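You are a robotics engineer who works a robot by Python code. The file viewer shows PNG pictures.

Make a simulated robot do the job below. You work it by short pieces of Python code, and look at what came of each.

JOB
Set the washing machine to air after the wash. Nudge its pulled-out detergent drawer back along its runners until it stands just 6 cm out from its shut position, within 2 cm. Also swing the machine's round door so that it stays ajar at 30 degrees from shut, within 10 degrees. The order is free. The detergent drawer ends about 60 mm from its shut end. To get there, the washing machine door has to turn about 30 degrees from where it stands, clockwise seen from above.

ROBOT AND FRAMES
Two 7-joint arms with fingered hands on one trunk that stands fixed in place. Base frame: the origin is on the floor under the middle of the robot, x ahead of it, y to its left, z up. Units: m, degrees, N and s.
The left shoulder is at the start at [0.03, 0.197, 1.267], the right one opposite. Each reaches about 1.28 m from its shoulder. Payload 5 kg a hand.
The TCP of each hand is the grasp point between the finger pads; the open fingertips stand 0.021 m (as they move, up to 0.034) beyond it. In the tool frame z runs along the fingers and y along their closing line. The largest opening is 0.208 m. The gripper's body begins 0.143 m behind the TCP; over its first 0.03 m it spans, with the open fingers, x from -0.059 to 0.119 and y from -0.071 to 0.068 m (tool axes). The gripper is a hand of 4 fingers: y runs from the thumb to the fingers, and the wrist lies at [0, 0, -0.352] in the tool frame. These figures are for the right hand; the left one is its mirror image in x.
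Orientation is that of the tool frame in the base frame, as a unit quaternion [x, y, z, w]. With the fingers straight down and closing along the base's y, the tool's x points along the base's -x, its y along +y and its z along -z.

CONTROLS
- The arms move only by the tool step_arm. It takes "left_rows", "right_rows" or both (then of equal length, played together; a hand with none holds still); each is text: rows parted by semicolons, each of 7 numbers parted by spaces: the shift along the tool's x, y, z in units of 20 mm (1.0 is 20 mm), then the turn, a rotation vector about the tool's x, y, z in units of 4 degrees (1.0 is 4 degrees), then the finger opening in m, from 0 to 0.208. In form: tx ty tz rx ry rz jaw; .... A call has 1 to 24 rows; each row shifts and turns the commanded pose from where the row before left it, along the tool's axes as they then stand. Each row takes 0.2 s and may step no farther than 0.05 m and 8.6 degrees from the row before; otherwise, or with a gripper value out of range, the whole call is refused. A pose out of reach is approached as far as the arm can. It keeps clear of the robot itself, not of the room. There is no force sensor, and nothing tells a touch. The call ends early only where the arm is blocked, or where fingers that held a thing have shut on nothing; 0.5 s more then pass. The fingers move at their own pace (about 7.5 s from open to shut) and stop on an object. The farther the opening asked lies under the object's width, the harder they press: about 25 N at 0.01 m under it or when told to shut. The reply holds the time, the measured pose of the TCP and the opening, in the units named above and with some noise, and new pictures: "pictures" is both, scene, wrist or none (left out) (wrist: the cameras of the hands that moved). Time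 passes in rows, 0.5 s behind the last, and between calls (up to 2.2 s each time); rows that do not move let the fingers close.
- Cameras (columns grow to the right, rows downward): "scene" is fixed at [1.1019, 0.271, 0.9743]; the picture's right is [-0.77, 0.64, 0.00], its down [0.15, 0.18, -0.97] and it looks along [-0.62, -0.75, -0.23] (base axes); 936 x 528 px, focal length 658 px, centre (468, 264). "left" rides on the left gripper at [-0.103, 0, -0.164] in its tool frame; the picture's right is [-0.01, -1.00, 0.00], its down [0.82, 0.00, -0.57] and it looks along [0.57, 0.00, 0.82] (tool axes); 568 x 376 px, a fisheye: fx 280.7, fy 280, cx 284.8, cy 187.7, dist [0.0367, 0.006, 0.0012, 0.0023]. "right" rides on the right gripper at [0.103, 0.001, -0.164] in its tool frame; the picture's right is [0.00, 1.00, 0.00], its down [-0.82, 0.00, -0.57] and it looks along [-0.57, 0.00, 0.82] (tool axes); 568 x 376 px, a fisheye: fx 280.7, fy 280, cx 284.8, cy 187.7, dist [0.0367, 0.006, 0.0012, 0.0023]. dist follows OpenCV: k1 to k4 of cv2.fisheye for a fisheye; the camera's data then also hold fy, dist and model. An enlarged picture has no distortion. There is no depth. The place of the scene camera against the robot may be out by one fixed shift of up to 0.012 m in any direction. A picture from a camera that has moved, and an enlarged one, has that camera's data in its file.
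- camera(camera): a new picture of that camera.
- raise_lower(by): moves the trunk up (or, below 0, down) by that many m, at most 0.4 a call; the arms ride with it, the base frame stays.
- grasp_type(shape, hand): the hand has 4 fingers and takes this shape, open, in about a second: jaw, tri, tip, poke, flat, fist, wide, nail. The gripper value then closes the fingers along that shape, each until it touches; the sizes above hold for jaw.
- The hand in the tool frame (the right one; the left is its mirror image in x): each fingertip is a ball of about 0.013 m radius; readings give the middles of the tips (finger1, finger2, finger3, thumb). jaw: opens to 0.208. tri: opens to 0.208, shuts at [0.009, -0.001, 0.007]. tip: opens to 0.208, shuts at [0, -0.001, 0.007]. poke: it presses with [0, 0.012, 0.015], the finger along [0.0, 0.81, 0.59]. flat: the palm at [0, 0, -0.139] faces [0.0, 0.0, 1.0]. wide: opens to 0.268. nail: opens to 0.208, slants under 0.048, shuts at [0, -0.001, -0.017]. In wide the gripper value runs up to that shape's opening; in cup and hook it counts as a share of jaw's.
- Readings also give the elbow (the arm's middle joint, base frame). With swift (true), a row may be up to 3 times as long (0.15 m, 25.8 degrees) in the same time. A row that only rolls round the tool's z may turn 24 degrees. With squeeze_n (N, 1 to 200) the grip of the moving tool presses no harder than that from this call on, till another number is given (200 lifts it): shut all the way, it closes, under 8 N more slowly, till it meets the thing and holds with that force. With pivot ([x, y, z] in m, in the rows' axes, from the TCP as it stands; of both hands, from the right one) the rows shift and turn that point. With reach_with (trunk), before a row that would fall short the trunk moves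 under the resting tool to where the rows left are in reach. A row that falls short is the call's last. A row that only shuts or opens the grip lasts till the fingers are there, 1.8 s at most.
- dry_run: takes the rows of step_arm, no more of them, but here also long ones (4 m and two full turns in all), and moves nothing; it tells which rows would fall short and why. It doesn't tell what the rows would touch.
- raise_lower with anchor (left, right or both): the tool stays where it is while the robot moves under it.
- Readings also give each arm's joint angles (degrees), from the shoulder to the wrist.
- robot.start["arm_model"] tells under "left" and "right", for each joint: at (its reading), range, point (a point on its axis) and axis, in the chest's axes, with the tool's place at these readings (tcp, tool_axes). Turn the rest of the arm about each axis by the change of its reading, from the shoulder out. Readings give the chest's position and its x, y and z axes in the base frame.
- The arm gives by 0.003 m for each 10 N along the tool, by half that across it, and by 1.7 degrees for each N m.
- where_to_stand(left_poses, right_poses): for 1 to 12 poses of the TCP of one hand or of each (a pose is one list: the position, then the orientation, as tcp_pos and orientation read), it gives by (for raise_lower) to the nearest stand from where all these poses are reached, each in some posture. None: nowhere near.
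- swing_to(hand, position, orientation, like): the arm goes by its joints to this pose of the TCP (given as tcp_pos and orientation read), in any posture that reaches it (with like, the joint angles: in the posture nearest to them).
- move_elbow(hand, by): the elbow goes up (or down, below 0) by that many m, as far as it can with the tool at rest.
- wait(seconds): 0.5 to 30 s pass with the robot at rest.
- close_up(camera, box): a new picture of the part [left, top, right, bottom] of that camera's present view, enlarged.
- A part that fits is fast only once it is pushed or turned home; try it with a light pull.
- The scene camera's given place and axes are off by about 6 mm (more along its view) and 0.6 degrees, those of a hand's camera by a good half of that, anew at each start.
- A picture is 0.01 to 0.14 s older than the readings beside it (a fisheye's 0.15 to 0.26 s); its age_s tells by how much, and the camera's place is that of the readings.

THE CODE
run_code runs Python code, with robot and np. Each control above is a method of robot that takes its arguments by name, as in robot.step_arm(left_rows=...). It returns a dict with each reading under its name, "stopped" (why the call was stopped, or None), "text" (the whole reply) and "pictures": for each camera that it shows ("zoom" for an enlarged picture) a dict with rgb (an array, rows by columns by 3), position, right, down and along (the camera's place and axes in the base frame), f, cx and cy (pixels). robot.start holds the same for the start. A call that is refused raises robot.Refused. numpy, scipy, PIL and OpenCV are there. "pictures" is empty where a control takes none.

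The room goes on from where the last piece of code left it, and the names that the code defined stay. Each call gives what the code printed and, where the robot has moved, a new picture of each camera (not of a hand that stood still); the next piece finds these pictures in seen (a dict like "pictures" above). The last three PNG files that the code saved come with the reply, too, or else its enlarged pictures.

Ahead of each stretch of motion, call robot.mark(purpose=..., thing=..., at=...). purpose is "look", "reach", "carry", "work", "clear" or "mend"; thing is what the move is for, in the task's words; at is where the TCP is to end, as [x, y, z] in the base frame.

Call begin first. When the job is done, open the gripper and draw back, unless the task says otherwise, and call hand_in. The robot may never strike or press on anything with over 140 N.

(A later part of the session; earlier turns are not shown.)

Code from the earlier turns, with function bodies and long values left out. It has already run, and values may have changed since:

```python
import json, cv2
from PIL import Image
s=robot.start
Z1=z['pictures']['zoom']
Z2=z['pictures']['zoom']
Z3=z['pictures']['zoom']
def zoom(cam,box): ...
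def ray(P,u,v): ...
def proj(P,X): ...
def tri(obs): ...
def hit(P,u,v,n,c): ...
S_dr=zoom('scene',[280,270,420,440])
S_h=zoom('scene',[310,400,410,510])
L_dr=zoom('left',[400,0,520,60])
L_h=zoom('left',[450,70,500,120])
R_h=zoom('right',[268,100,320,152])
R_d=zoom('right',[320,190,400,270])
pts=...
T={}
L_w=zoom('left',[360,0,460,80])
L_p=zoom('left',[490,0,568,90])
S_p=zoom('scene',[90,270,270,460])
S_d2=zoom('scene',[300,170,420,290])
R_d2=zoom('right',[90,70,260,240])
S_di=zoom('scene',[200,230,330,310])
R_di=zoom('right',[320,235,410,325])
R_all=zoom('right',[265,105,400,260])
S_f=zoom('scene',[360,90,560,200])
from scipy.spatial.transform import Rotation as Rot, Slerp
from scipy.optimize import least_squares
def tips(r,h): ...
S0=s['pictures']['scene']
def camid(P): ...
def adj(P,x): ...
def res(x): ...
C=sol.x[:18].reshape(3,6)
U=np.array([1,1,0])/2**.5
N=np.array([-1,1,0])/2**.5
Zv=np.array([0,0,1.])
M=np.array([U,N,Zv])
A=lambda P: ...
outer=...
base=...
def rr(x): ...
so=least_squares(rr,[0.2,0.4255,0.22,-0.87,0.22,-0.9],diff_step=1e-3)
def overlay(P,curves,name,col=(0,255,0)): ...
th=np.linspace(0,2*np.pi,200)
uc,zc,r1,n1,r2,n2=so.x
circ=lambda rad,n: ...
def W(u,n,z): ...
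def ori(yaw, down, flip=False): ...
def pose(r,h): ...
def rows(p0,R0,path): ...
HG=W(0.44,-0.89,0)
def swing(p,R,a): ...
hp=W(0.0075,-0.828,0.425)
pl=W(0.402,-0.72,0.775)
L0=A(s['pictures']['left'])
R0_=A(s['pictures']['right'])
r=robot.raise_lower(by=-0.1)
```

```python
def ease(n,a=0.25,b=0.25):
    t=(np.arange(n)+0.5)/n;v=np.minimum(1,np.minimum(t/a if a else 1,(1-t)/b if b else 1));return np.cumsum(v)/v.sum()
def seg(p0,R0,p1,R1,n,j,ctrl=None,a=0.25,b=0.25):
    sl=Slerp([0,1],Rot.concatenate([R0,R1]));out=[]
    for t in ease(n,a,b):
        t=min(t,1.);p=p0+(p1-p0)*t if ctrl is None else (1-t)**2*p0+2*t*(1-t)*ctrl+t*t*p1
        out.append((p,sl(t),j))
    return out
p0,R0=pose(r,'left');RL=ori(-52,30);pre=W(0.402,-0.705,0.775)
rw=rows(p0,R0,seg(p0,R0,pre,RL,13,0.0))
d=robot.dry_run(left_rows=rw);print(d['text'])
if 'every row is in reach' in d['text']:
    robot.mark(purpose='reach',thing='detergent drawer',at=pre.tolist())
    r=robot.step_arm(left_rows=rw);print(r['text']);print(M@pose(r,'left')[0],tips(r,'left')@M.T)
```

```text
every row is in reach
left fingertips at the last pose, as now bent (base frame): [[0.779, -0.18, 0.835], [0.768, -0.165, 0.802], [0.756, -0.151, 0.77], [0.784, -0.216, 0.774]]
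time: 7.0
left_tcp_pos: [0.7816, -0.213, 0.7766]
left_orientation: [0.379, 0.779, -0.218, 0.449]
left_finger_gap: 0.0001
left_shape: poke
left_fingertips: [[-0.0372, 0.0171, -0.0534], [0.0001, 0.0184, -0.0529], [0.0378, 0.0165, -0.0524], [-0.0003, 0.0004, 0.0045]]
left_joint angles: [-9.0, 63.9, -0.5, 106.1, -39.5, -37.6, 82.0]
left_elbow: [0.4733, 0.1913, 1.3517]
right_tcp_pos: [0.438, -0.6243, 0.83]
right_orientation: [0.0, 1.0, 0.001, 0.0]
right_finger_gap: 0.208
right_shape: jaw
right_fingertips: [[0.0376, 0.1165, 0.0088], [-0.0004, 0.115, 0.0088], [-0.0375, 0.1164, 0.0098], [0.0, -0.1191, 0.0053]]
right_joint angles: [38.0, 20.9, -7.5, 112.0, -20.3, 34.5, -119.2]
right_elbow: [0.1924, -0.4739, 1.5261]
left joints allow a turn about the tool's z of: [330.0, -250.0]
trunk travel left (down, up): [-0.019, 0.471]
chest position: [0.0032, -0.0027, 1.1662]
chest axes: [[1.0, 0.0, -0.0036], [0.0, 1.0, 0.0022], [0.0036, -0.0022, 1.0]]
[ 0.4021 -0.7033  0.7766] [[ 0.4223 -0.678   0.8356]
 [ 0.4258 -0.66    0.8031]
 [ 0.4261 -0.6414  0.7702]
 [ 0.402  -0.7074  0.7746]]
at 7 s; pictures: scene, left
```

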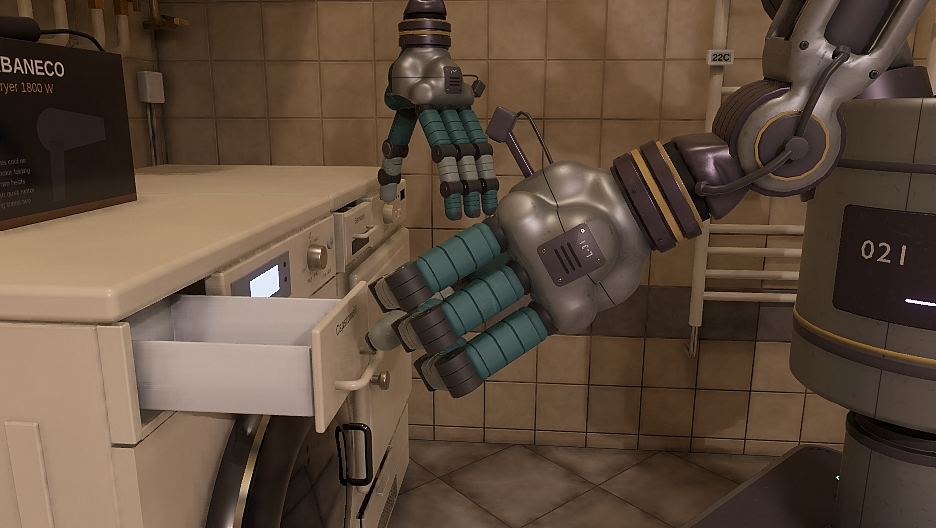

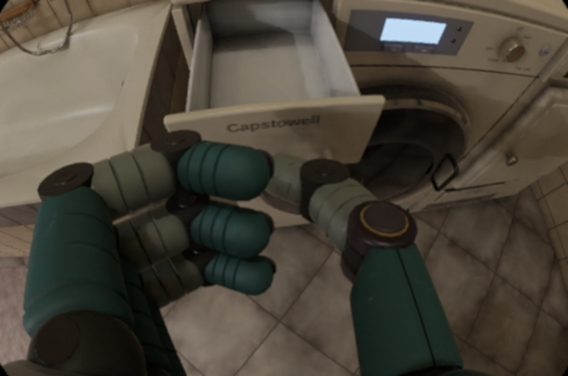

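```python
p0,R0=pose(r,'left');end=W(0.402,-0.8215,0.776)
rw=rows(p0,R0,seg(p0,R0,end,R0,15,0.0,a=0.25,b=0.4))
d=robot.dry_run(left_rows=rw);print(d['text'])
if 'every row is in reach' in d['text']:
    robot.mark(purpose='work',thing='detergent drawer',at=end.tolist())
    r=robot.step_arm(left_rows=rw);print(r['text']);print(M@pose(r,'left')[0],tips(r,'left')@M.T)
S2=zoom('scene',[100,260,330,460])
```

```text
every row is in reach
left fingertips at the last pose, as now bent (base frame): [[0.862, -0.264, 0.835], [0.852, -0.249, 0.803], [0.839, -0.235, 0.771], [0.869, -0.299, 0.774]]
time: 10.4
left_tcp_pos: [0.8642, -0.2974, 0.7767]
left_orientation: [0.379, 0.779, -0.219, 0.449]
left_finger_gap: 0.0001
left_shape: poke
left_fingertips: [[-0.0372, 0.0171, -0.0534], [0.0001, 0.0184, -0.0529], [0.0378, 0.0165, -0.0524], [-0.0003, 0.0004, 0.0045]]
left_joint angles: [-11.3, 71.2, 4.2, 88.0, -41.9, -25.9, 87.8]
left_elbow: [0.4858, 0.1446, 1.3042]
right_tcp_pos: [0.4381, -0.6244, 0.83]
right_orientation: [0.0, 1.0, 0.001, 0.0]
right_finger_gap: 0.208
right_shape: jaw
right_fingertips: [[0.0376, 0.1165, 0.0088], [-0.0004, 0.115, 0.0088], [-0.0375, 0.1164, 0.0098], [0.0, -0.1191, 0.0053]]
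right_joint angles: [37.9, 20.8, -7.5, 112.1, -20.4, 34.5, -119.1]
right_elbow: [0.1914, -0.4744, 1.5299]
left joints allow a turn about the tool's z of: [340.0, -250.0]
trunk travel left (down, up): [-0.019, 0.471]
chest position: [0.0035, -0.003, 1.1657]
chest axes: [[1.0, 0.0001, -0.0038], [0.0, 1.0, 0.0024], [0.0038, -0.0024, 1.0]]
[ 0.4008 -0.8214  0.7767] [[ 0.4211 -0.7961  0.8356]
 [ 0.4246 -0.7781  0.8031]
 [ 0.4249 -0.7595  0.7702]
 [ 0.4007 -0.8254  0.7747]]
at 10 s; pictures: scene, left, 038_zoom.png
```

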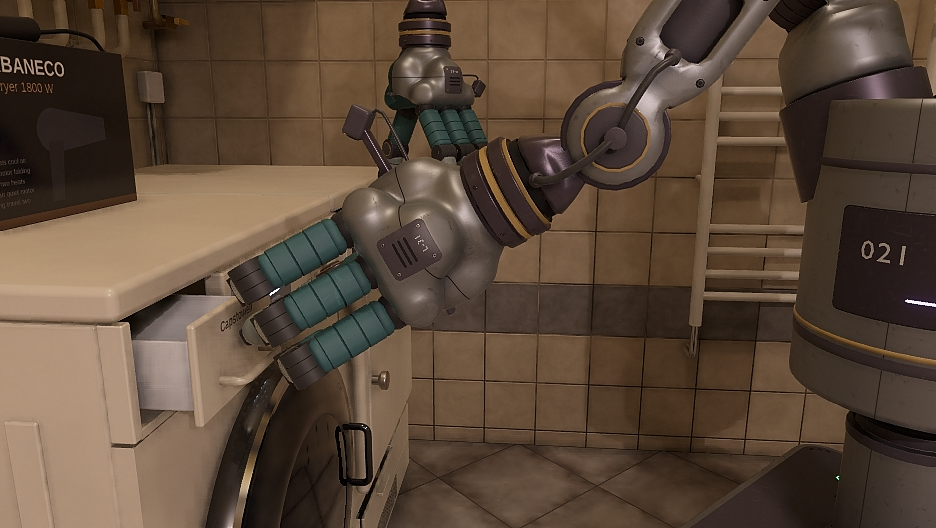

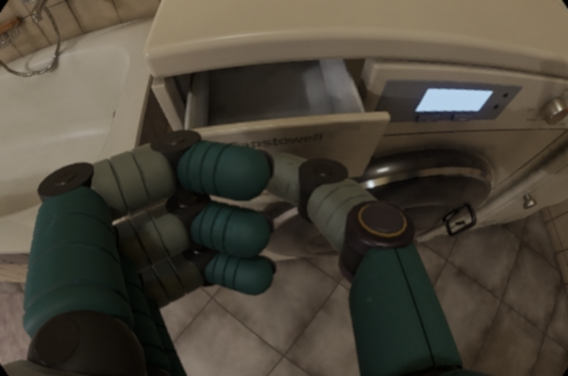

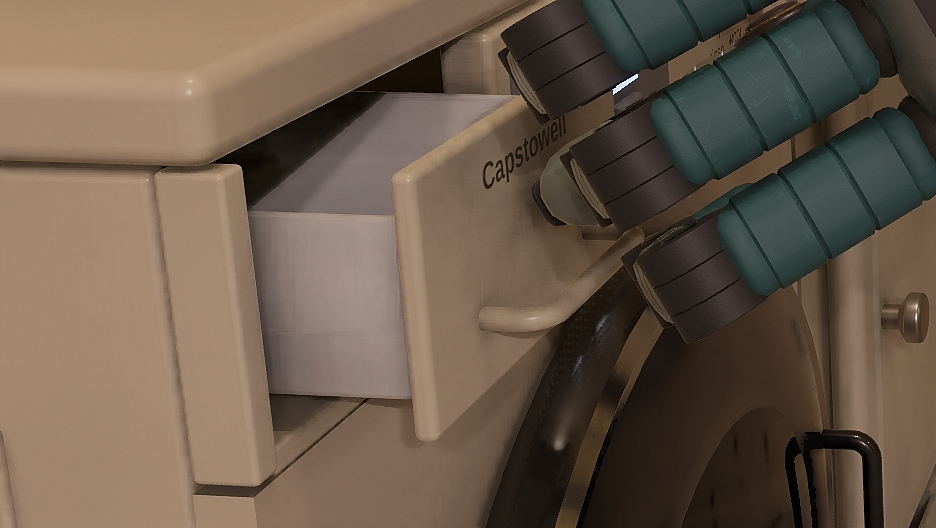

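```python
for nm,u,v,uu in [('dr_footN',481,318,0.4445),('dr_topN',404,175,0.4797),('dr_botN',434,438,0.4798)]:
    X=M@hit(A(S2),u,v,U,uu);print(nm,X,'moved',(M@T[nm])[1]-X[1],'out',X[1]+0.8995)
L_h2=zoom('left',[425,185,495,255])
pr,Rr=pose(r,'right')
for yaw,dn,fl in ((-45,15,False),(-45,10,False),(-45,15,True)):
    Rg=ori(yaw,dn,fl);pre=hp-Rg.apply([0,0,0.08])
    path=[(pre,Rg,0.07),(hp,Rg,0.07)]+[(*swing(hp,Rg,a),0.0) for a in (10,20,30)]
    path.append((path[-1][0]-path[-1][1].apply([0,0,0.08]),path[-1][1],0.07))
    print(yaw,dn,fl,robot.dry_run(right_rows=rows(pr,Rr,path))['text'])
```

```text
dr_footN [ 0.4445 -0.849   0.7399] moved 0.10371888256977901 out 0.05046068746423127
dr_topN [ 0.4797 -0.8515  0.801 ] moved 0.10190884334481232 out 0.04798418802695137
dr_botN [ 0.4798 -0.8499  0.7145] moved 0.10298689531404248 out 0.049579948349406155
-45 15 False every row is in reach
right fingertips at the last pose, as now bent (base frame): [[0.597, -0.264, 0.408], [0.599, -0.274, 0.444], [0.602, -0.283, 0.48], [0.371, -0.332, 0.445]]
-45 10 False right hand would fall short: row 6 (row 6: joint 2 at its end (1 is at the shoulder); short by 0.014 m and 0.0 degrees; another posture of the arm reaches the last pose; with reach_with the robot looks for a place from which the rows are in reach)
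right fingertips at the last pose, as now bent (base frame): [[0.597, -0.266, 0.401], [0.599, -0.272, 0.438], [0.601, -0.278, 0.474], [0.371, -0.33, 0.438]]
-45 15 True every row is in reach
right fingertips at the last pose, as now bent (base frame): [[0.378, -0.343, 0.48], [0.375, -0.334, 0.444], [0.373, -0.324, 0.408], [0.601, -0.27, 0.445]]
at 10 s; pictures: scene, 040_zoom.png
```

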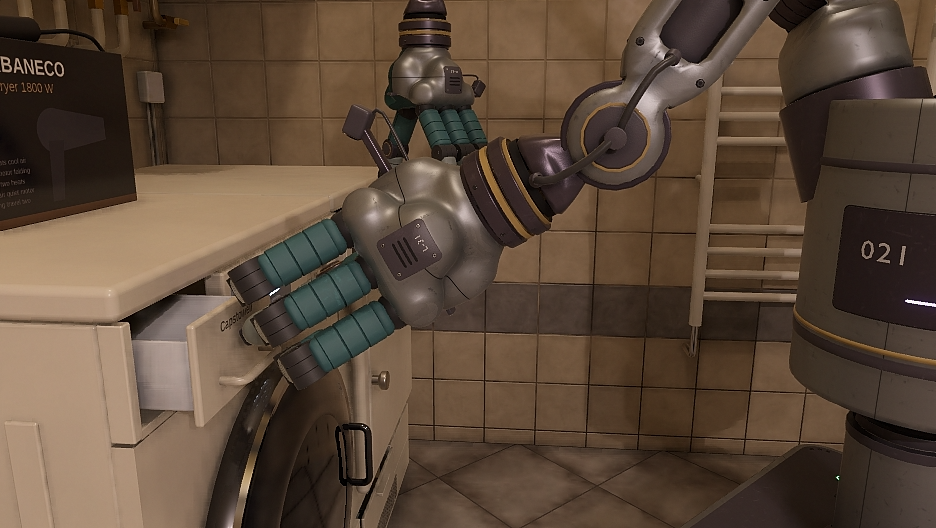

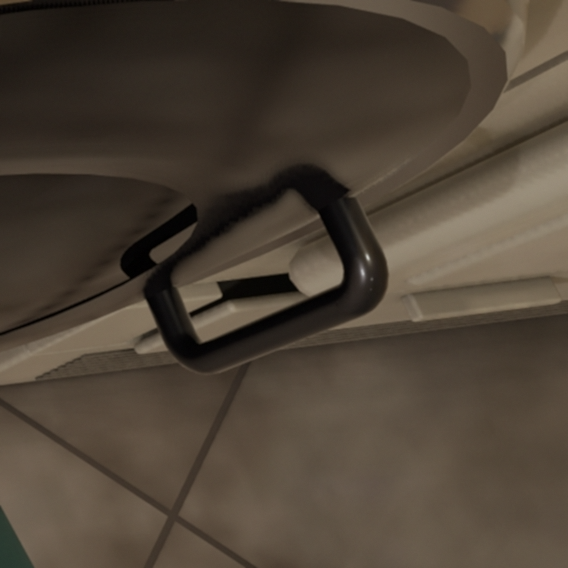

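```python
L_q=zoom('left',[320,45,440,165])
R_q=zoom('right',[150,170,280,300])
R_q2=zoom('right',[0,30,160,190])
```

```text
at 10 s; pictures: 045_zoom.png, 046_zoom.png, 047_zoom.png
```

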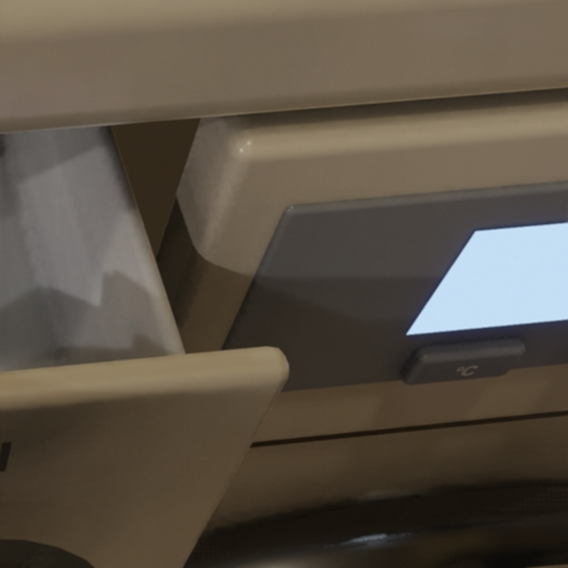

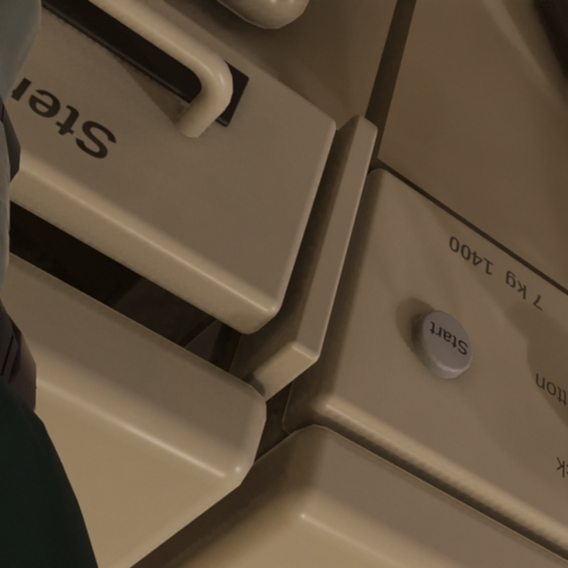

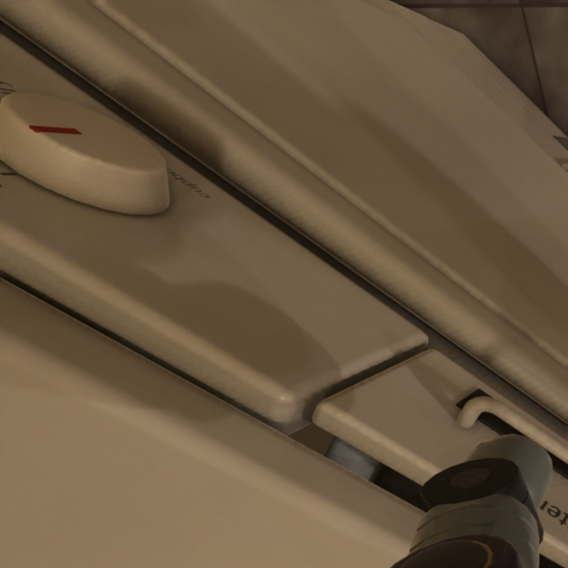

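```python
L_q2=zoom('left',[135,55,245,165])
S_q=zoom('scene',[210,300,290,360])
L_q3=zoom('left',[370,60,530,150])
```

```text
at 10 s; pictures: 048_zoom.png, 049_zoom.png, 050_zoom.png
```

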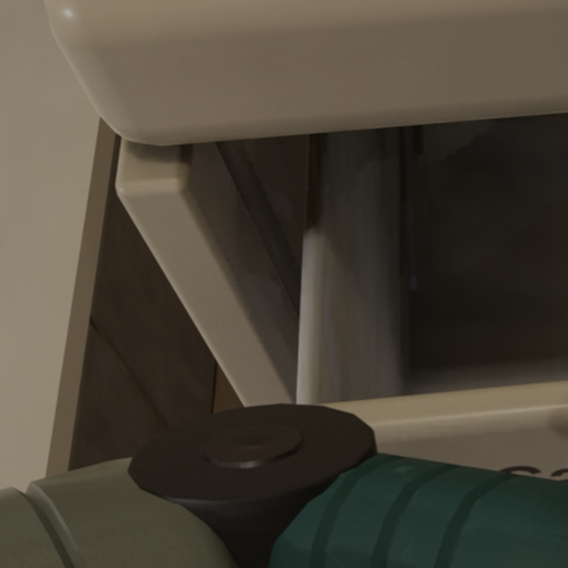

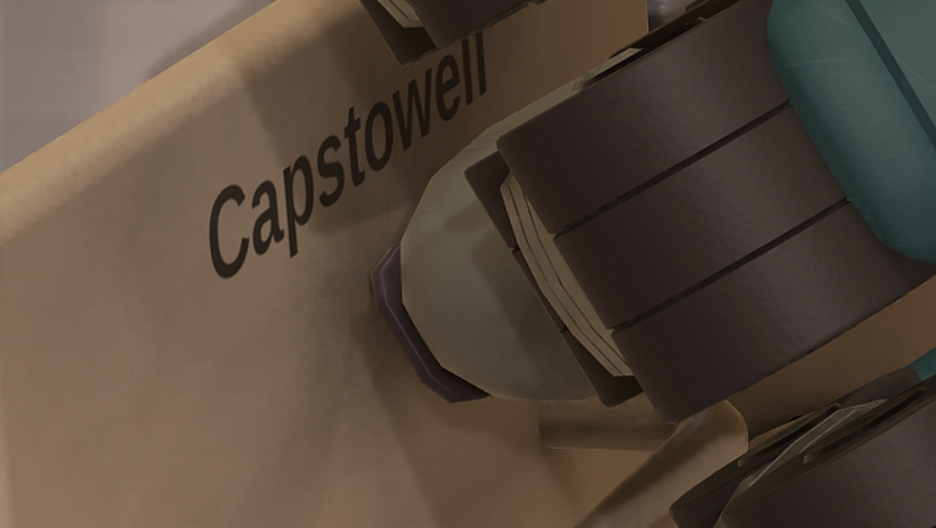

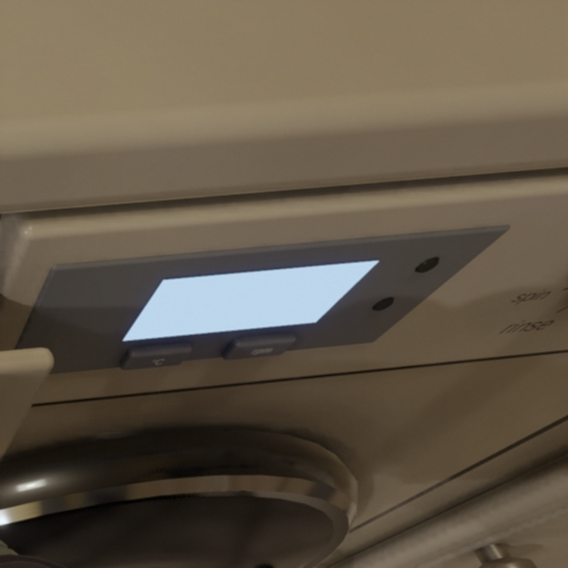

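```python
for P in (S0,Z1,S_dr,S_h,S_p,S_d2,S_di,S_f,S2,S_q):P['id']=0
for P in (Z3,L_dr,L_h,L_w,L_p,L_h2,L_q,L_q2,L_q3):P['id']=1
for P in (Z2,R_h,R_d,R_d2,R_di,R_all,R_q,R_q2):P['id']=2
camid=lambda P:P['id']
def adj(P,x):
    Q=dict(P);B=np.stack([P['right'],P['down'],P['along']],1);R=Rot.from_rotvec(B@x[3:6]);Q['position']=P['position']+B@x[:3]
    for k in('right','down','along'):Q[k]=R.apply(P[k])
    return Q
def zoom(cam,box):
    P=robot.close_up(camera=cam,box=box)['pictures']['zoom'];P['id']=['scene','left','right'].index(cam);return P
pts['disp_TL']+=[(L_q,475,231)];pts['disp_BL']+=[(L_q,407,334)];pts['bez_TL']+=[(L_q,288,207)]
pts['disp_TR']+=[(L_q3,379,261)];pts['disp_BR']+=[(L_q3,316,322)];pts['led1']+=[(L_q3,428,265)];pts['led2']+=[(L_q3,384,304)];pts['bez_TR']+=[(L_q3,510,226)]
pts['h_top']+=[(L_h2,363,290)];pts['h_bot']+=[(L_h2,197,355)];pts['h_ftop']+=[(L_h2,334,198)];pts['h_fbot']+=[(L_h2,160,291)]
pts['strip_R']=[(S_p,325,149),(L_q2,184,188)]
pts['strip_L']=[(S_p,306,153),(L_q2,119,190)]
pts['dry_footN']+=[(R_q,191,124)]
pts['dry_strip_topL']=[(S_d2,395,192),(R_q,317,359),(R_d2,489,430)]
pts['dry_strip_botL']=[(S_d2,404,451),(R_q,377,127),(R_d2,516,329)]
pts['dry_win_TL']=[(S_d2,434,316),(R_q,227,126),(R_d2,439,315)]
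pts['dry_win_BL']=[(S_d2,436,374),(R_q,249,78),(R_d2,448,293)]
keys=list(pts)
x0=np.r_[np.zeros(18),np.concatenate([tri(pts[k])[0] for k in keys])]
sol=least_squares(res,x0,loss='soft_l1');C=sol.x[:18].reshape(3,6);print(sol.cost,C[:,:3],np.degrees(C[:,3:]))
for k,X in zip(keys,sol.x[18:].reshape(-1,3)):T[k]=X;print(k,M@X)
for nm,P,u,v in [('dr_footN',S2,481,318),('dr_topN',S2,404,175),('dr_botN',S2,434,438)]:
    X=M@hit(A(P),u,v,U,(M@T[nm])[0]);print(nm,X,'moved',(M@T[nm])[1]-X[1])
print(M@hit(A(L_q),280,365,Zv,T['dr_topF'][2]+0.001))
```

```text
16.794339711467273 [[ 0.002   0.0035  0.0146]
 [ 0.0007 -0.0024  0.0019]
 [ 0.0001  0.0006 -0.0011]] [[ 0.3364  0.2583 -0.1513]
 [ 0.2189  0.2421  0.1958]
 [-0.1598 -0.04   -0.0329]]
dr_footN [ 0.4442 -0.7442  0.7397]
dr_footF [ 0.359  -0.7441  0.7397]
dr_barN [ 0.4403 -0.7236  0.7409]
dr_barF [ 0.3649 -0.7234  0.7412]
dr_topN [ 0.4795 -0.7484  0.8012]
dr_topF [ 0.3244 -0.7481  0.8003]
dr_botN [ 0.4793 -0.7458  0.7145]
h_top [ 0.0063 -0.8311  0.4708]
h_bot [ 0.0063 -0.8321  0.3811]
h_ftop [ 0.0062 -0.8609  0.4753]
h_fbot [ 0.0062 -0.8606  0.3764]
disp_TL [ 0.2583 -0.8963  0.7797]
disp_TR [ 0.1731 -0.8962  0.7798]
disp_BR [ 0.1735 -0.896   0.7479]
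disp_BL [ 0.2582 -0.8962  0.7481]
led1 [ 0.1489 -0.8964  0.7749]
led2 [ 0.1493 -0.8964  0.7551]
bez_TL [ 0.303  -0.8979  0.7891]
bez_TR [ 0.1298 -0.8978  0.789 ]
bez_BR [ 0.1302 -0.8971  0.729 ]
dry_footN [-0.1537 -0.8854  0.756 ]
dry_footF [-0.2522 -0.8852  0.7564]
strip_R [ 0.4824 -0.8998  0.8025]
strip_L [ 0.4922 -0.899   0.8043]
dry_strip_topL [-0.0978 -0.8864  0.8048]
dry_strip_botL [-0.0977 -0.8865  0.7045]
dry_win_TL [-0.1446 -0.8855  0.748 ]
dry_win_BL [-0.1449 -0.8852  0.7243]
dr_footN [ 0.4442 -0.8475  0.7401] moved 0.10336958127428941
dr_topN [ 0.4795 -0.8499  0.8011] moved 0.10152623337477706
dr_botN [ 0.4793 -0.8484  0.7148] moved 0.10261877206664649
[ 0.3239 -0.8488  0.8013]
at 10 s; pictures: none, as the robot has not moved
```

```python
inner=[(R_all,*p) for p in [(186,122),(200,111),(260,150),(340,240),(400,330),(424,390),(412,403),(360,365),(280,280),(215,195)]]+[(L_h,*p) for p in [(430,30),(415,130),(370,180),(290,201),(200,187),(100,135)]]+[(S_h,*p) for p in [(250,108),(200,190),(150,320),(100,520)]]+[(S2,760,408),(S2,700,427),(S2,650,477)]
def rr2(x):
    uc,zc,rad,n=x;out=[]
    for P,u,v in inner:
        t=np.linspace(0,2*np.pi,4000);X=np.stack([uc+rad*np.cos(t),n+0*t,zc+rad*np.sin(t)],1)@M
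        out.append(np.min(np.linalg.norm(proj(A(P),X)-[u,v],axis=1))/P['f']*800)
    return out
so2=least_squares(rr2,[0.204,0.425,0.16,-0.85],diff_step=1e-3);print(so2.x,np.round(so2.fun,1))
p0,R0=pose(r,'left');back=W(0.42,-0.68,0.83)
rw=rows(p0,R0,seg(p0,R0,back,R0,7,0.0,ctrl=W(0.402,-0.74,0.78)))
d=robot.dry_run(left_rows=rw);print(d['text'])
if 'every row is in reach' in d['text']:
    robot.mark(purpose='clear',thing='detergent drawer',at=back.tolist())
    r=robot.step_arm(left_rows=rw);print(r['text'])
```

```text
[ 0.2044  0.4292  0.1492 -0.8525] [ 0.2  0.1  1.2  3.   3.   1.2  2.   6.9  6.8  2.2  3.8  0.4  0.9  0.6
  1.8  1.   1.5  1.   0.8  0.6  2.  10.7 21. ]
every row is in reach
left fingertips at the last pose, as now bent (base frame): [[0.775, -0.15, 0.888], [0.765, -0.135, 0.856], [0.753, -0.121, 0.823], [0.782, -0.186, 0.827]]
time: 12.3
left_tcp_pos: [0.7776, -0.1817, 0.829]
left_orientation: [0.379, 0.779, -0.218, 0.448]
left_finger_gap: 0.0001
left_shape: poke
left_fingertips: [[-0.0372, 0.0171, -0.0534], [0.0001, 0.0184, -0.0529], [0.0378, 0.0165, -0.0524], [-0.0009, 0.0004, 0.0059]]
left_joint angles: [-7.4, 56.7, 0.4, 110.7, -42.4, -35.2, 84.0]
left_elbow: [0.4491, 0.2238, 1.4031]
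right_tcp_pos: [0.4382, -0.6243, 0.8298]
right_orientation: [0.0, 1.0, 0.001, 0.0]
right_finger_gap: 0.208
right_shape: jaw
right_fingertips: [[0.0376, 0.1165, 0.0088], [-0.0004, 0.115, 0.0088], [-0.0375, 0.1164, 0.0098], [0.0, -0.1191, 0.0053]]
right_joint angles: [38.0, 21.0, -7.5, 111.9, -20.3, 34.6, -119.2]
right_elbow: [0.1916, -0.468, 1.526]
left joints allow a turn about the tool's z of: [340.0, -250.0]
trunk travel left (down, up): [-0.019, 0.471]
chest position: [0.0032, -0.0026, 1.1658]
chest axes: [[1.0, -0.0001, -0.0036], [0.0001, 1.0, 0.002], [0.0036, -0.002, 1.0]]
at 12 s; pictures: scene, left
```

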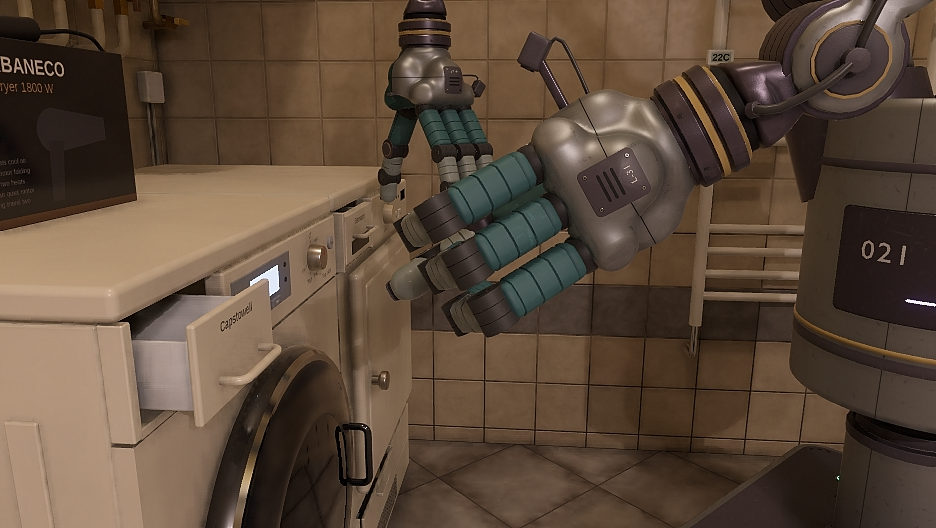

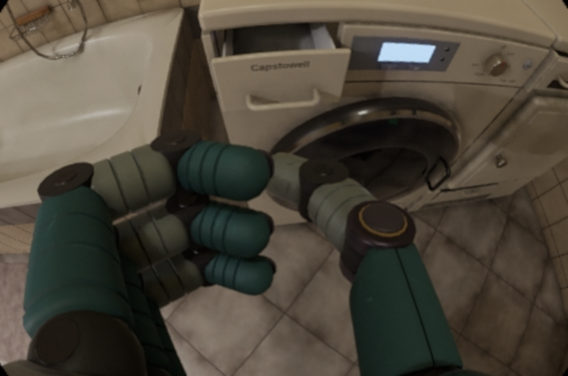

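```python
hp=W(0.0063,-0.828,0.426);Rg=ori(-37,12)
pr,Rr=pose(r,'right');pre=hp-Rg.apply([0,0,0.07])
chk=[(pre,Rg,0.05),(hp,Rg,0.05)]+[(*swing(hp,Rg,a),0.0) for a in (10,20,30)]
chk.append((chk[-1][0]-chk[-1][1].apply([0,0,0.08]),chk[-1][1],0.05))
d0=robot.dry_run(right_rows=rows(pr,Rr,chk));print(d0['text'])
path=seg(pr,Rr,pre,Rg,24,0.05,ctrl=W(-0.03,-0.66,0.50),a=0.2,b=0.25)
rw=rows(pr,Rr,path);d=robot.dry_run(right_rows=rw);print(d['text'])
# clearance of the hand (as if still wide open) and its camera to the machines' fronts
print(min((M@(p+R.apply(q)))[1] for p,R,j in path for q in ([0,-0.135,0.01],[0,0.13,0.02],[0.13,0,-0.164],[-0.05,0.13,0.02])))
if all('every row is in reach' in x['text'] for x in (d,d0)):
    robot.mark(purpose='reach',thing='washing machine door',at=pre.tolist())
    r=robot.step_arm(right_rows=rw);print(r['text']);print(M@pose(r,'right')[0],tips(r,'right')@M.T)
```

```text
every row is in reach
right fingertips at the last pose, as now bent (base frame): [[0.58, -0.254, 0.405], [0.583, -0.261, 0.441], [0.586, -0.268, 0.478], [0.366, -0.35, 0.442]]
every row is in reach
right fingertips at the last pose, as now bent (base frame): [[0.604, -0.448, 0.403], [0.61, -0.452, 0.439], [0.616, -0.457, 0.476], [0.467, -0.638, 0.441]]
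-0.8455091373564823
time: 18.2
left_tcp_pos: [0.7774, -0.1817, 0.8289]
left_orientation: [0.379, 0.777, -0.219, 0.452]
left_finger_gap: 0.0001
left_shape: poke
left_fingertips: [[-0.0372, 0.0171, -0.0534], [0.0001, 0.0184, -0.0529], [0.0378, 0.0165, -0.0524], [-0.0009, 0.0004, 0.0059]]
left_joint angles: [-7.2, 56.8, 0.5, 110.8, -42.3, -35.8, 83.7]
left_elbow: [0.4504, 0.223, 1.3968]
right_tcp_pos: [0.5334, -0.5398, 0.4437]
right_orientation: [0.244, 0.738, -0.2, 0.597]
right_finger_gap: 0.0504
right_shape: jaw
right_fingertips: [[0.0367, 0.0382, 0.0073], [-0.0007, 0.0385, 0.008], [-0.0376, 0.0378, 0.0087], [0.0007, -0.0411, 0.0061]]
right_joint angles: [50.9, 99.7, -5.1, 92.6, -11.7, -103.6, -103.6]
right_elbow: [0.3163, -0.4957, 0.9273]
right joints allow a turn about the tool's z of: [320.0, -110.0]
trunk travel left (down, up): [-0.019, 0.471]
chest position: [0.0036, -0.0009, 1.1644]
chest axes: [[1.0, 0.0, -0.0037], [0.0, 1.0, 0.0016], [0.0037, -0.0016, 1.0]]
[-0.0045 -0.7589  0.4437] [[ 0.0331 -0.7529  0.4061]
 [ 0.0347 -0.7612  0.4426]
 [ 0.0354 -0.7696  0.4785]
 [-0.0444 -0.7705  0.4419]]
at 18 s; pictures: scene, right
```

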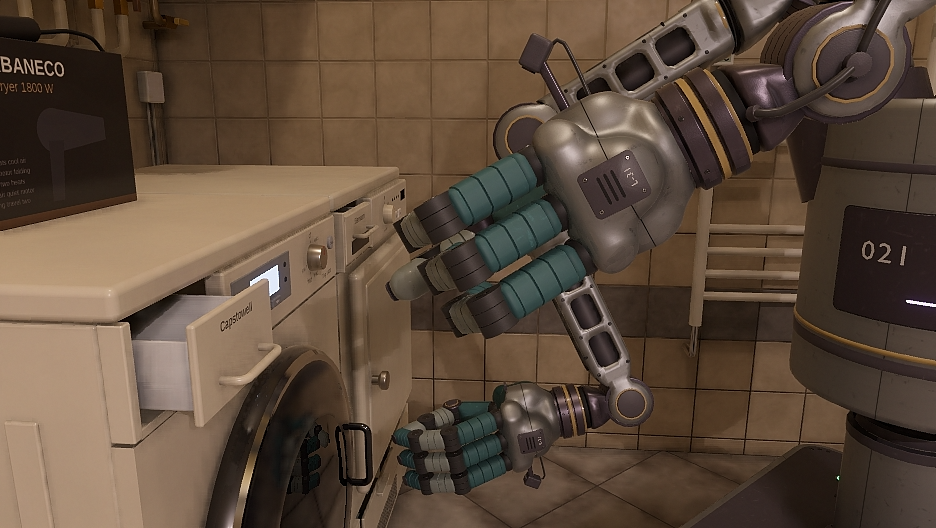

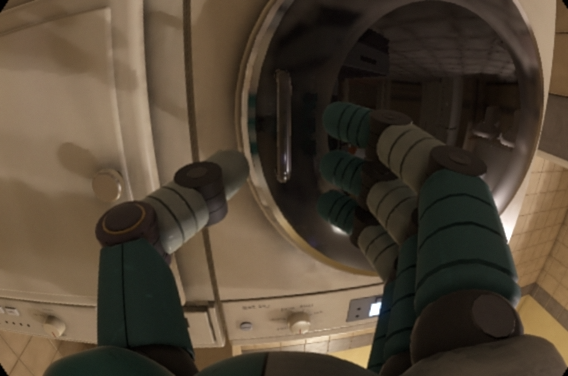

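```python
R_g=zoom('right',[220,55,360,195]);S_g=zoom('scene',[320,400,500,505])
bar=np.array([W(0.0063,-0.861,0.4753),W(0.0063,-0.828,0.4753),W(0.0063,-0.828,0.3764),W(0.0063,-0.861,0.3764)])
P=A(R_g);P['rgb']=np.clip(255*(P['rgb']/255.)**0.6,0,255).astype(np.uint8);overlay(P,[bar],'a.png')
P=A(S_g);P['rgb']=np.clip(255*(P['rgb']/255.)**0.7,0,255).astype(np.uint8)
balls=[t+0.013*(np.outer(np.cos(th),P['right'])+np.outer(np.sin(th),P['down'])) for t in tips(r,'right')]
overlay(P,[bar]+balls,'b.png')
```

```text
at 18 s; pictures: a.png, b.png
```

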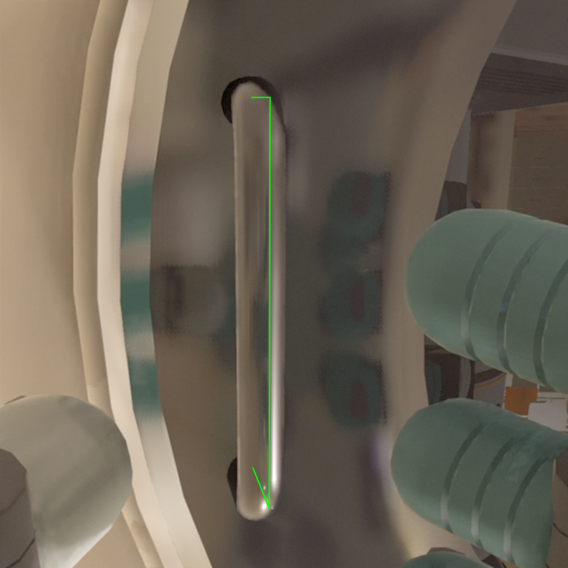

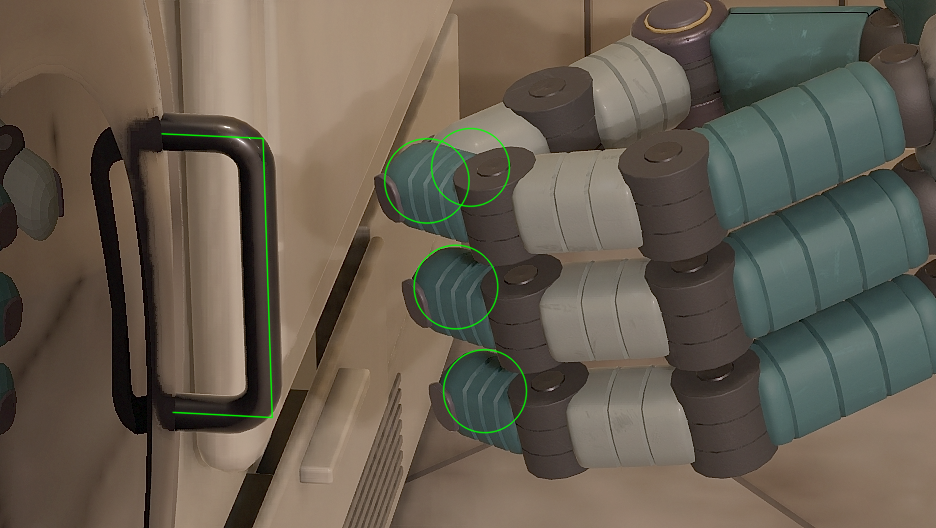

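```python
p0,R0=pose(r,'right');g=W(0.0045,-0.827,0.423)
path=seg(p0,R0,g,R0,6,0.05,a=0.2,b=0.5)
path=[(p,R,j) for (p,R,_),j in zip(path,(0.05,0.05,0.045,0.04,0.035,0.03))]+[(g,R0,0.0)]
rw=rows(p0,R0,path);d=robot.dry_run(right_rows=rw);print(d['text'])
if 'every row is in reach' in d['text']:
    robot.mark(purpose='reach',thing='washing machine door',at=g.tolist())
    r=robot.step_arm(right_rows=rw);print(r['text']);print(M@pose(r,'right')[0],tips(r,'right')@M.T)
R_g2=zoom('right',[200,80,380,260]);S_g2=zoom('scene',[300,400,480,505])
```

```text
every row is in reach
right fingertips at the last pose, as now bent (base frame): [[0.611, -0.551, 0.383], [0.617, -0.556, 0.419], [0.623, -0.56, 0.455], [0.568, -0.618, 0.42]]
time: 22.5
left_tcp_pos: [0.7774, -0.1819, 0.829]
left_orientation: [0.379, 0.777, -0.219, 0.452]
left_finger_gap: 0.0001
left_shape: poke
left_fingertips: [[-0.0372, 0.0171, -0.0534], [0.0001, 0.0184, -0.0529], [0.0378, 0.0165, -0.0524], [-0.0009, 0.0004, 0.0059]]
left_joint angles: [-7.2, 56.8, 0.5, 110.8, -42.3, -35.8, 83.7]
left_elbow: [0.4504, 0.223, 1.3968]
right_tcp_pos: [0.5855, -0.5779, 0.4205]
right_orientation: [0.24, 0.737, -0.2, 0.6]
right_finger_gap: 0.0083
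right_shape: jaw
right_fingertips: [[0.037, 0.0134, 0.008], [0.0002, 0.0135, 0.0073], [-0.0373, 0.0132, 0.0071], [0.0, -0.0198, 0.0047]]
right_joint angles: [50.3, 100.5, -4.7, 82.7, -11.5, -95.0, -102.5]
right_elbow: [0.3248, -0.4871, 0.9219]
right joints allow a turn about the tool's z of: [310.0, -110.0]
trunk travel left (down, up): [-0.019, 0.471]
chest position: [0.0035, -0.0008, 1.1643]
chest axes: [[1.0, 0.0, -0.0036], [0.0, 1.0, 0.0014], [0.0036, -0.0014, 1.0]]
[ 0.0054 -0.8226  0.4205] [[ 0.0184 -0.8211  0.3826]
 [ 0.0198 -0.8277  0.4187]
 [ 0.0208 -0.8349  0.4555]
 [-0.0135 -0.8302  0.4197]]
at 23 s; pictures: scene, right, 062_zoom.png, 063_zoom.png
```

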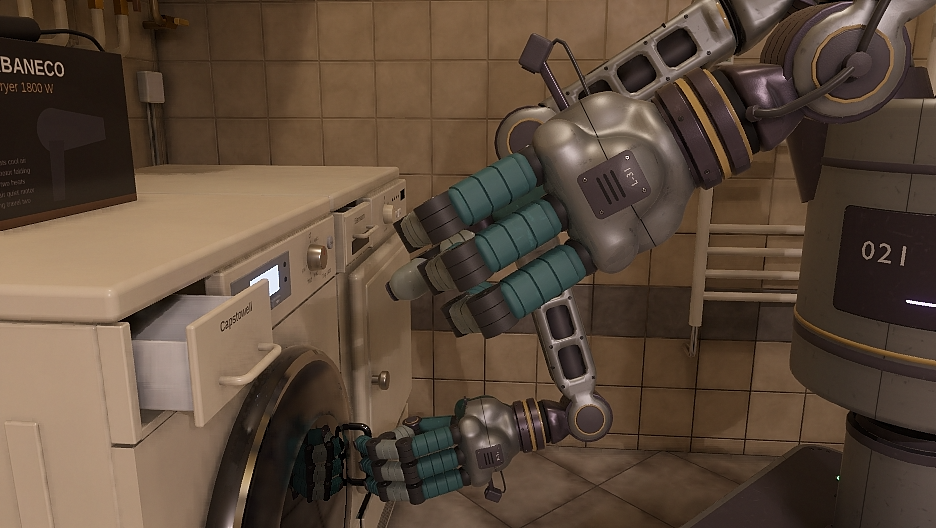

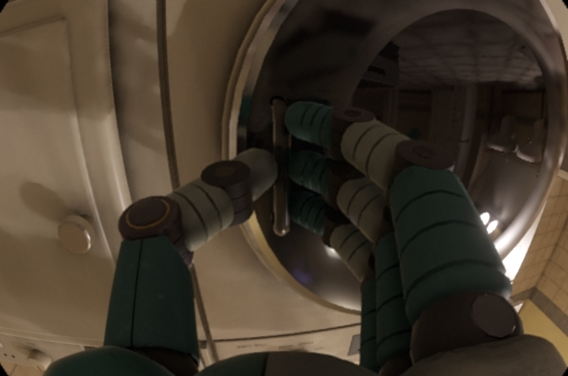

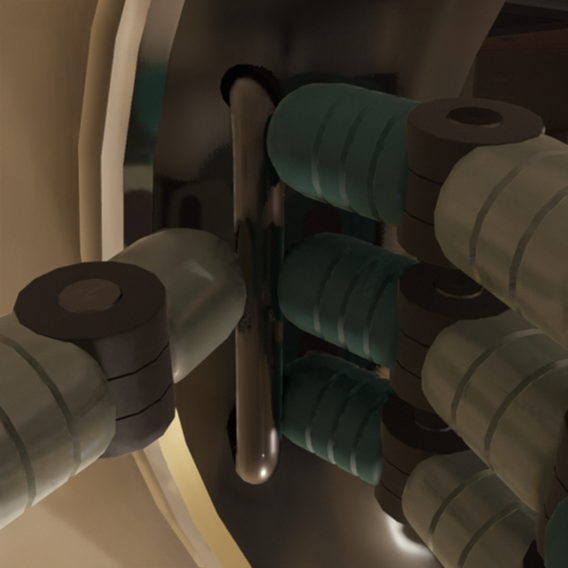

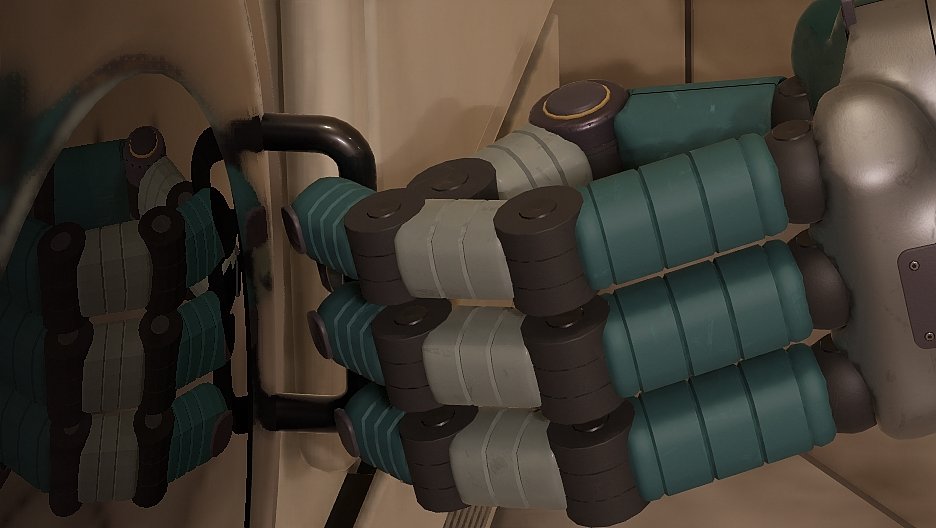

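```python
HG=W(0.44,-0.887,0);pg,Rg0=pose(r,'right')
path=[(*swing(pg,Rg0,12*t),0.0) for t in ease(11,0.5,0.2)]
rw=rows(pg,Rg0,path);d=robot.dry_run(right_rows=rw);print(d['text'])
if 'every row is in reach' in d['text']:
    robot.mark(purpose='work',thing='washing machine door',at=swing(pg,Rg0,30)[0].tolist())
    r=robot.step_arm(right_rows=rw,squeeze_n=40);print(r['text']);print('want',M@path[-1][0],'got',M@pose(r,'right')[0],tips(r,'right')@M.T)
    print(np.degrees((pose(r,'right')[1]*path[-1][1].inv()).as_rotvec()))
S_g3=zoom('scene',[300,390,540,528])
```

```text
every row is in reach
right fingertips at the last pose, as now bent (base frame): [[0.552, -0.494, 0.384], [0.557, -0.499, 0.42], [0.561, -0.504, 0.456], [0.53, -0.519, 0.421]]
time: 25.2
left_tcp_pos: [0.7774, -0.1818, 0.8289]
left_orientation: [0.379, 0.778, -0.219, 0.451]
left_finger_gap: 0.0001
left_shape: poke
left_fingertips: [[-0.0372, 0.0171, -0.0534], [0.0001, 0.0184, -0.0529], [0.0378, 0.0165, -0.0524], [-0.0009, 0.0004, 0.0059]]
left_joint angles: [-7.2, 56.8, 0.5, 110.9, -42.3, -35.8, 83.6]
left_elbow: [0.4504, 0.223, 1.3968]
right_tcp_pos: [0.5398, -0.5017, 0.4207]
right_orientation: [0.322, 0.707, -0.264, 0.572]
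right_finger_gap: 0.0073
right_shape: jaw
right_fingertips: [[0.0374, 0.0106, 0.0065], [0.0002, 0.0135, 0.0073], [-0.0376, 0.0111, 0.0084], [0.0, -0.0211, 0.0057]]
right_joint angles: [49.5, 106.4, 4.5, 86.6, -1.1, -106.7, -107.7]
right_elbow: [0.3213, -0.4529, 0.8888]
right joints allow a turn about the tool's z of: [310.0, -100.0]
trunk travel left (down, up): [-0.019, 0.471]
chest position: [0.0037, -0.0009, 1.1647]
chest axes: [[1.0, -0.0001, -0.0038], [0.0001, 1.0, 0.0016], [0.0038, -0.0016, 1.0]]
want [ 0.0283 -0.7337  0.4205] got [ 0.0269 -0.7365  0.4207] [[ 0.0374 -0.7359  0.3827]
 [ 0.0399 -0.7445  0.4189]
 [ 0.037  -0.7532  0.4557]
 [ 0.0055 -0.7405  0.4196]]
[ 0.3326  0.1488 -0.8115]
at 25 s; pictures: scene, right, 067_zoom.png
```

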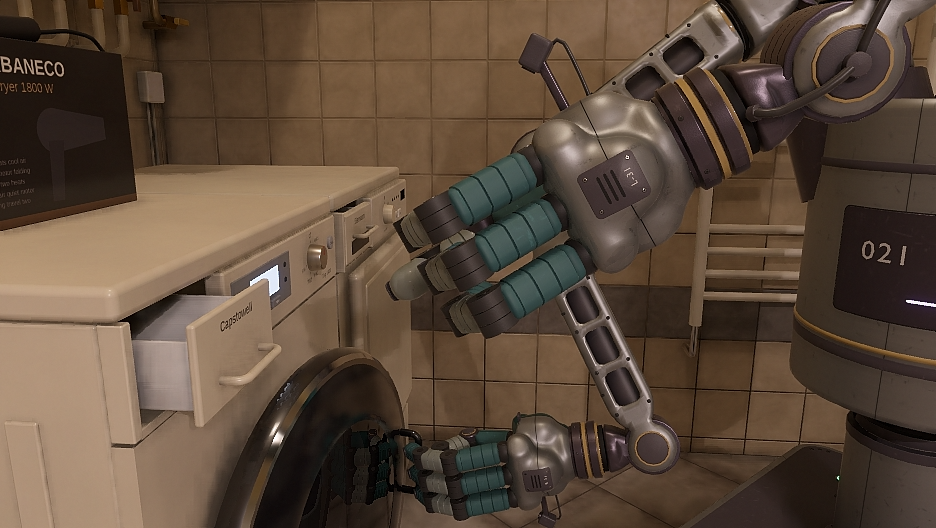

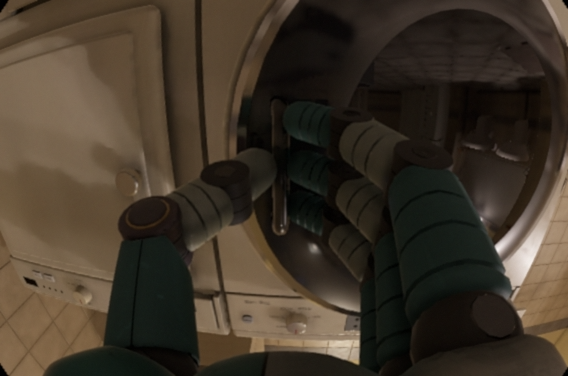

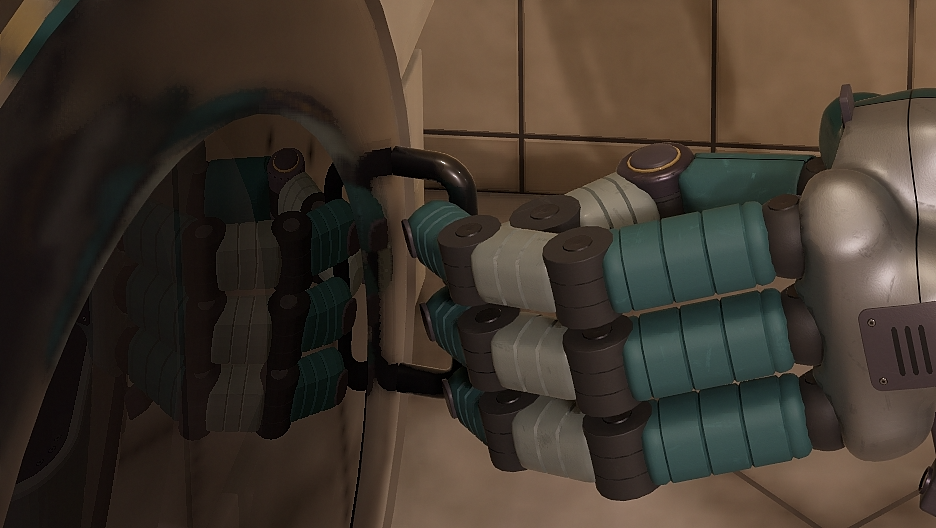

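```python
HG=W(0.44,-0.877,0);p1,R1=pose(r,'right')
def ang(p):
    a,b=(pg-HG)[:2],(p-HG)[:2];return -np.degrees(np.arctan2(a[0]*b[1]-a[1]*b[0],a@b))
a1=ang(p1);print(a1)
path=[(*swing(p1,R1,(30-a1)*t),0.0) for t in ease(13,0.2,0.4)]
rw=rows(p1,R1,path);d=robot.dry_run(right_rows=rw);print(d['text'])
if 'every row is in reach' in d['text']:
    robot.mark(purpose='work',thing='washing machine door',at=path[-1][0].tolist())
    r=robot.step_arm(right_rows=rw);print(r['text']);print('want',M@path[-1][0],'got',M@pose(r,'right')[0],ang(pose(r,'right')[0]))
    print(np.degrees((pose(r,'right')[1]*path[-1][1].inv()).as_rotvec()))
L_g4=zoom('left',[270,80,480,260])
```

```text
11.663383607092907
every row is in reach
right fingertips at the last pose, as now bent (base frame): [[0.51, -0.364, 0.384], [0.516, -0.371, 0.42], [0.518, -0.379, 0.456], [0.483, -0.382, 0.421]]
time: 28.1
left_tcp_pos: [0.7778, -0.1814, 0.829]
left_orientation: [0.379, 0.778, -0.218, 0.451]
left_finger_gap: 0.0001
left_shape: poke
left_fingertips: [[-0.0372, 0.0171, -0.0534], [0.0001, 0.0184, -0.0529], [0.0378, 0.0165, -0.0524], [-0.0009, 0.0004, 0.0059]]
left_joint angles: [-7.3, 56.8, 0.5, 110.8, -42.2, -35.7, 83.6]
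left_elbow: [0.4545, 0.2227, 1.3962]
right_tcp_pos: [0.4975, -0.3688, 0.4218]
right_orientation: [0.427, 0.647, -0.353, 0.523]
right_finger_gap: 0.0076
right_shape: jaw
right_fingertips: [[0.0374, 0.0106, 0.0065], [-0.0002, 0.0123, 0.0078], [-0.0376, 0.0111, 0.0084], [0.0, -0.0211, 0.0057]]
right_joint angles: [28.9, 116.2, 9.7, 79.3, 36.1, -114.9, -95.9]
right_elbow: [0.3929, -0.2916, 0.8665]
right joints allow a turn about the tool's z of: [270.0, -90.0]
trunk travel left (down, up): [-0.019, 0.471]
chest position: [0.0043, -0.0024, 1.1656]
chest axes: [[1.0, -0.0001, -0.004], [0.0001, 1.0, 0.0006], [0.004, -0.0006, 1.0]]
want [ 0.0921 -0.6136  0.4207] got [ 0.091  -0.6126  0.4218] 30.02307345239424
[-0.308   0.1961  0.2199]
at 28 s; pictures: scene, right, 071_zoom.png
```

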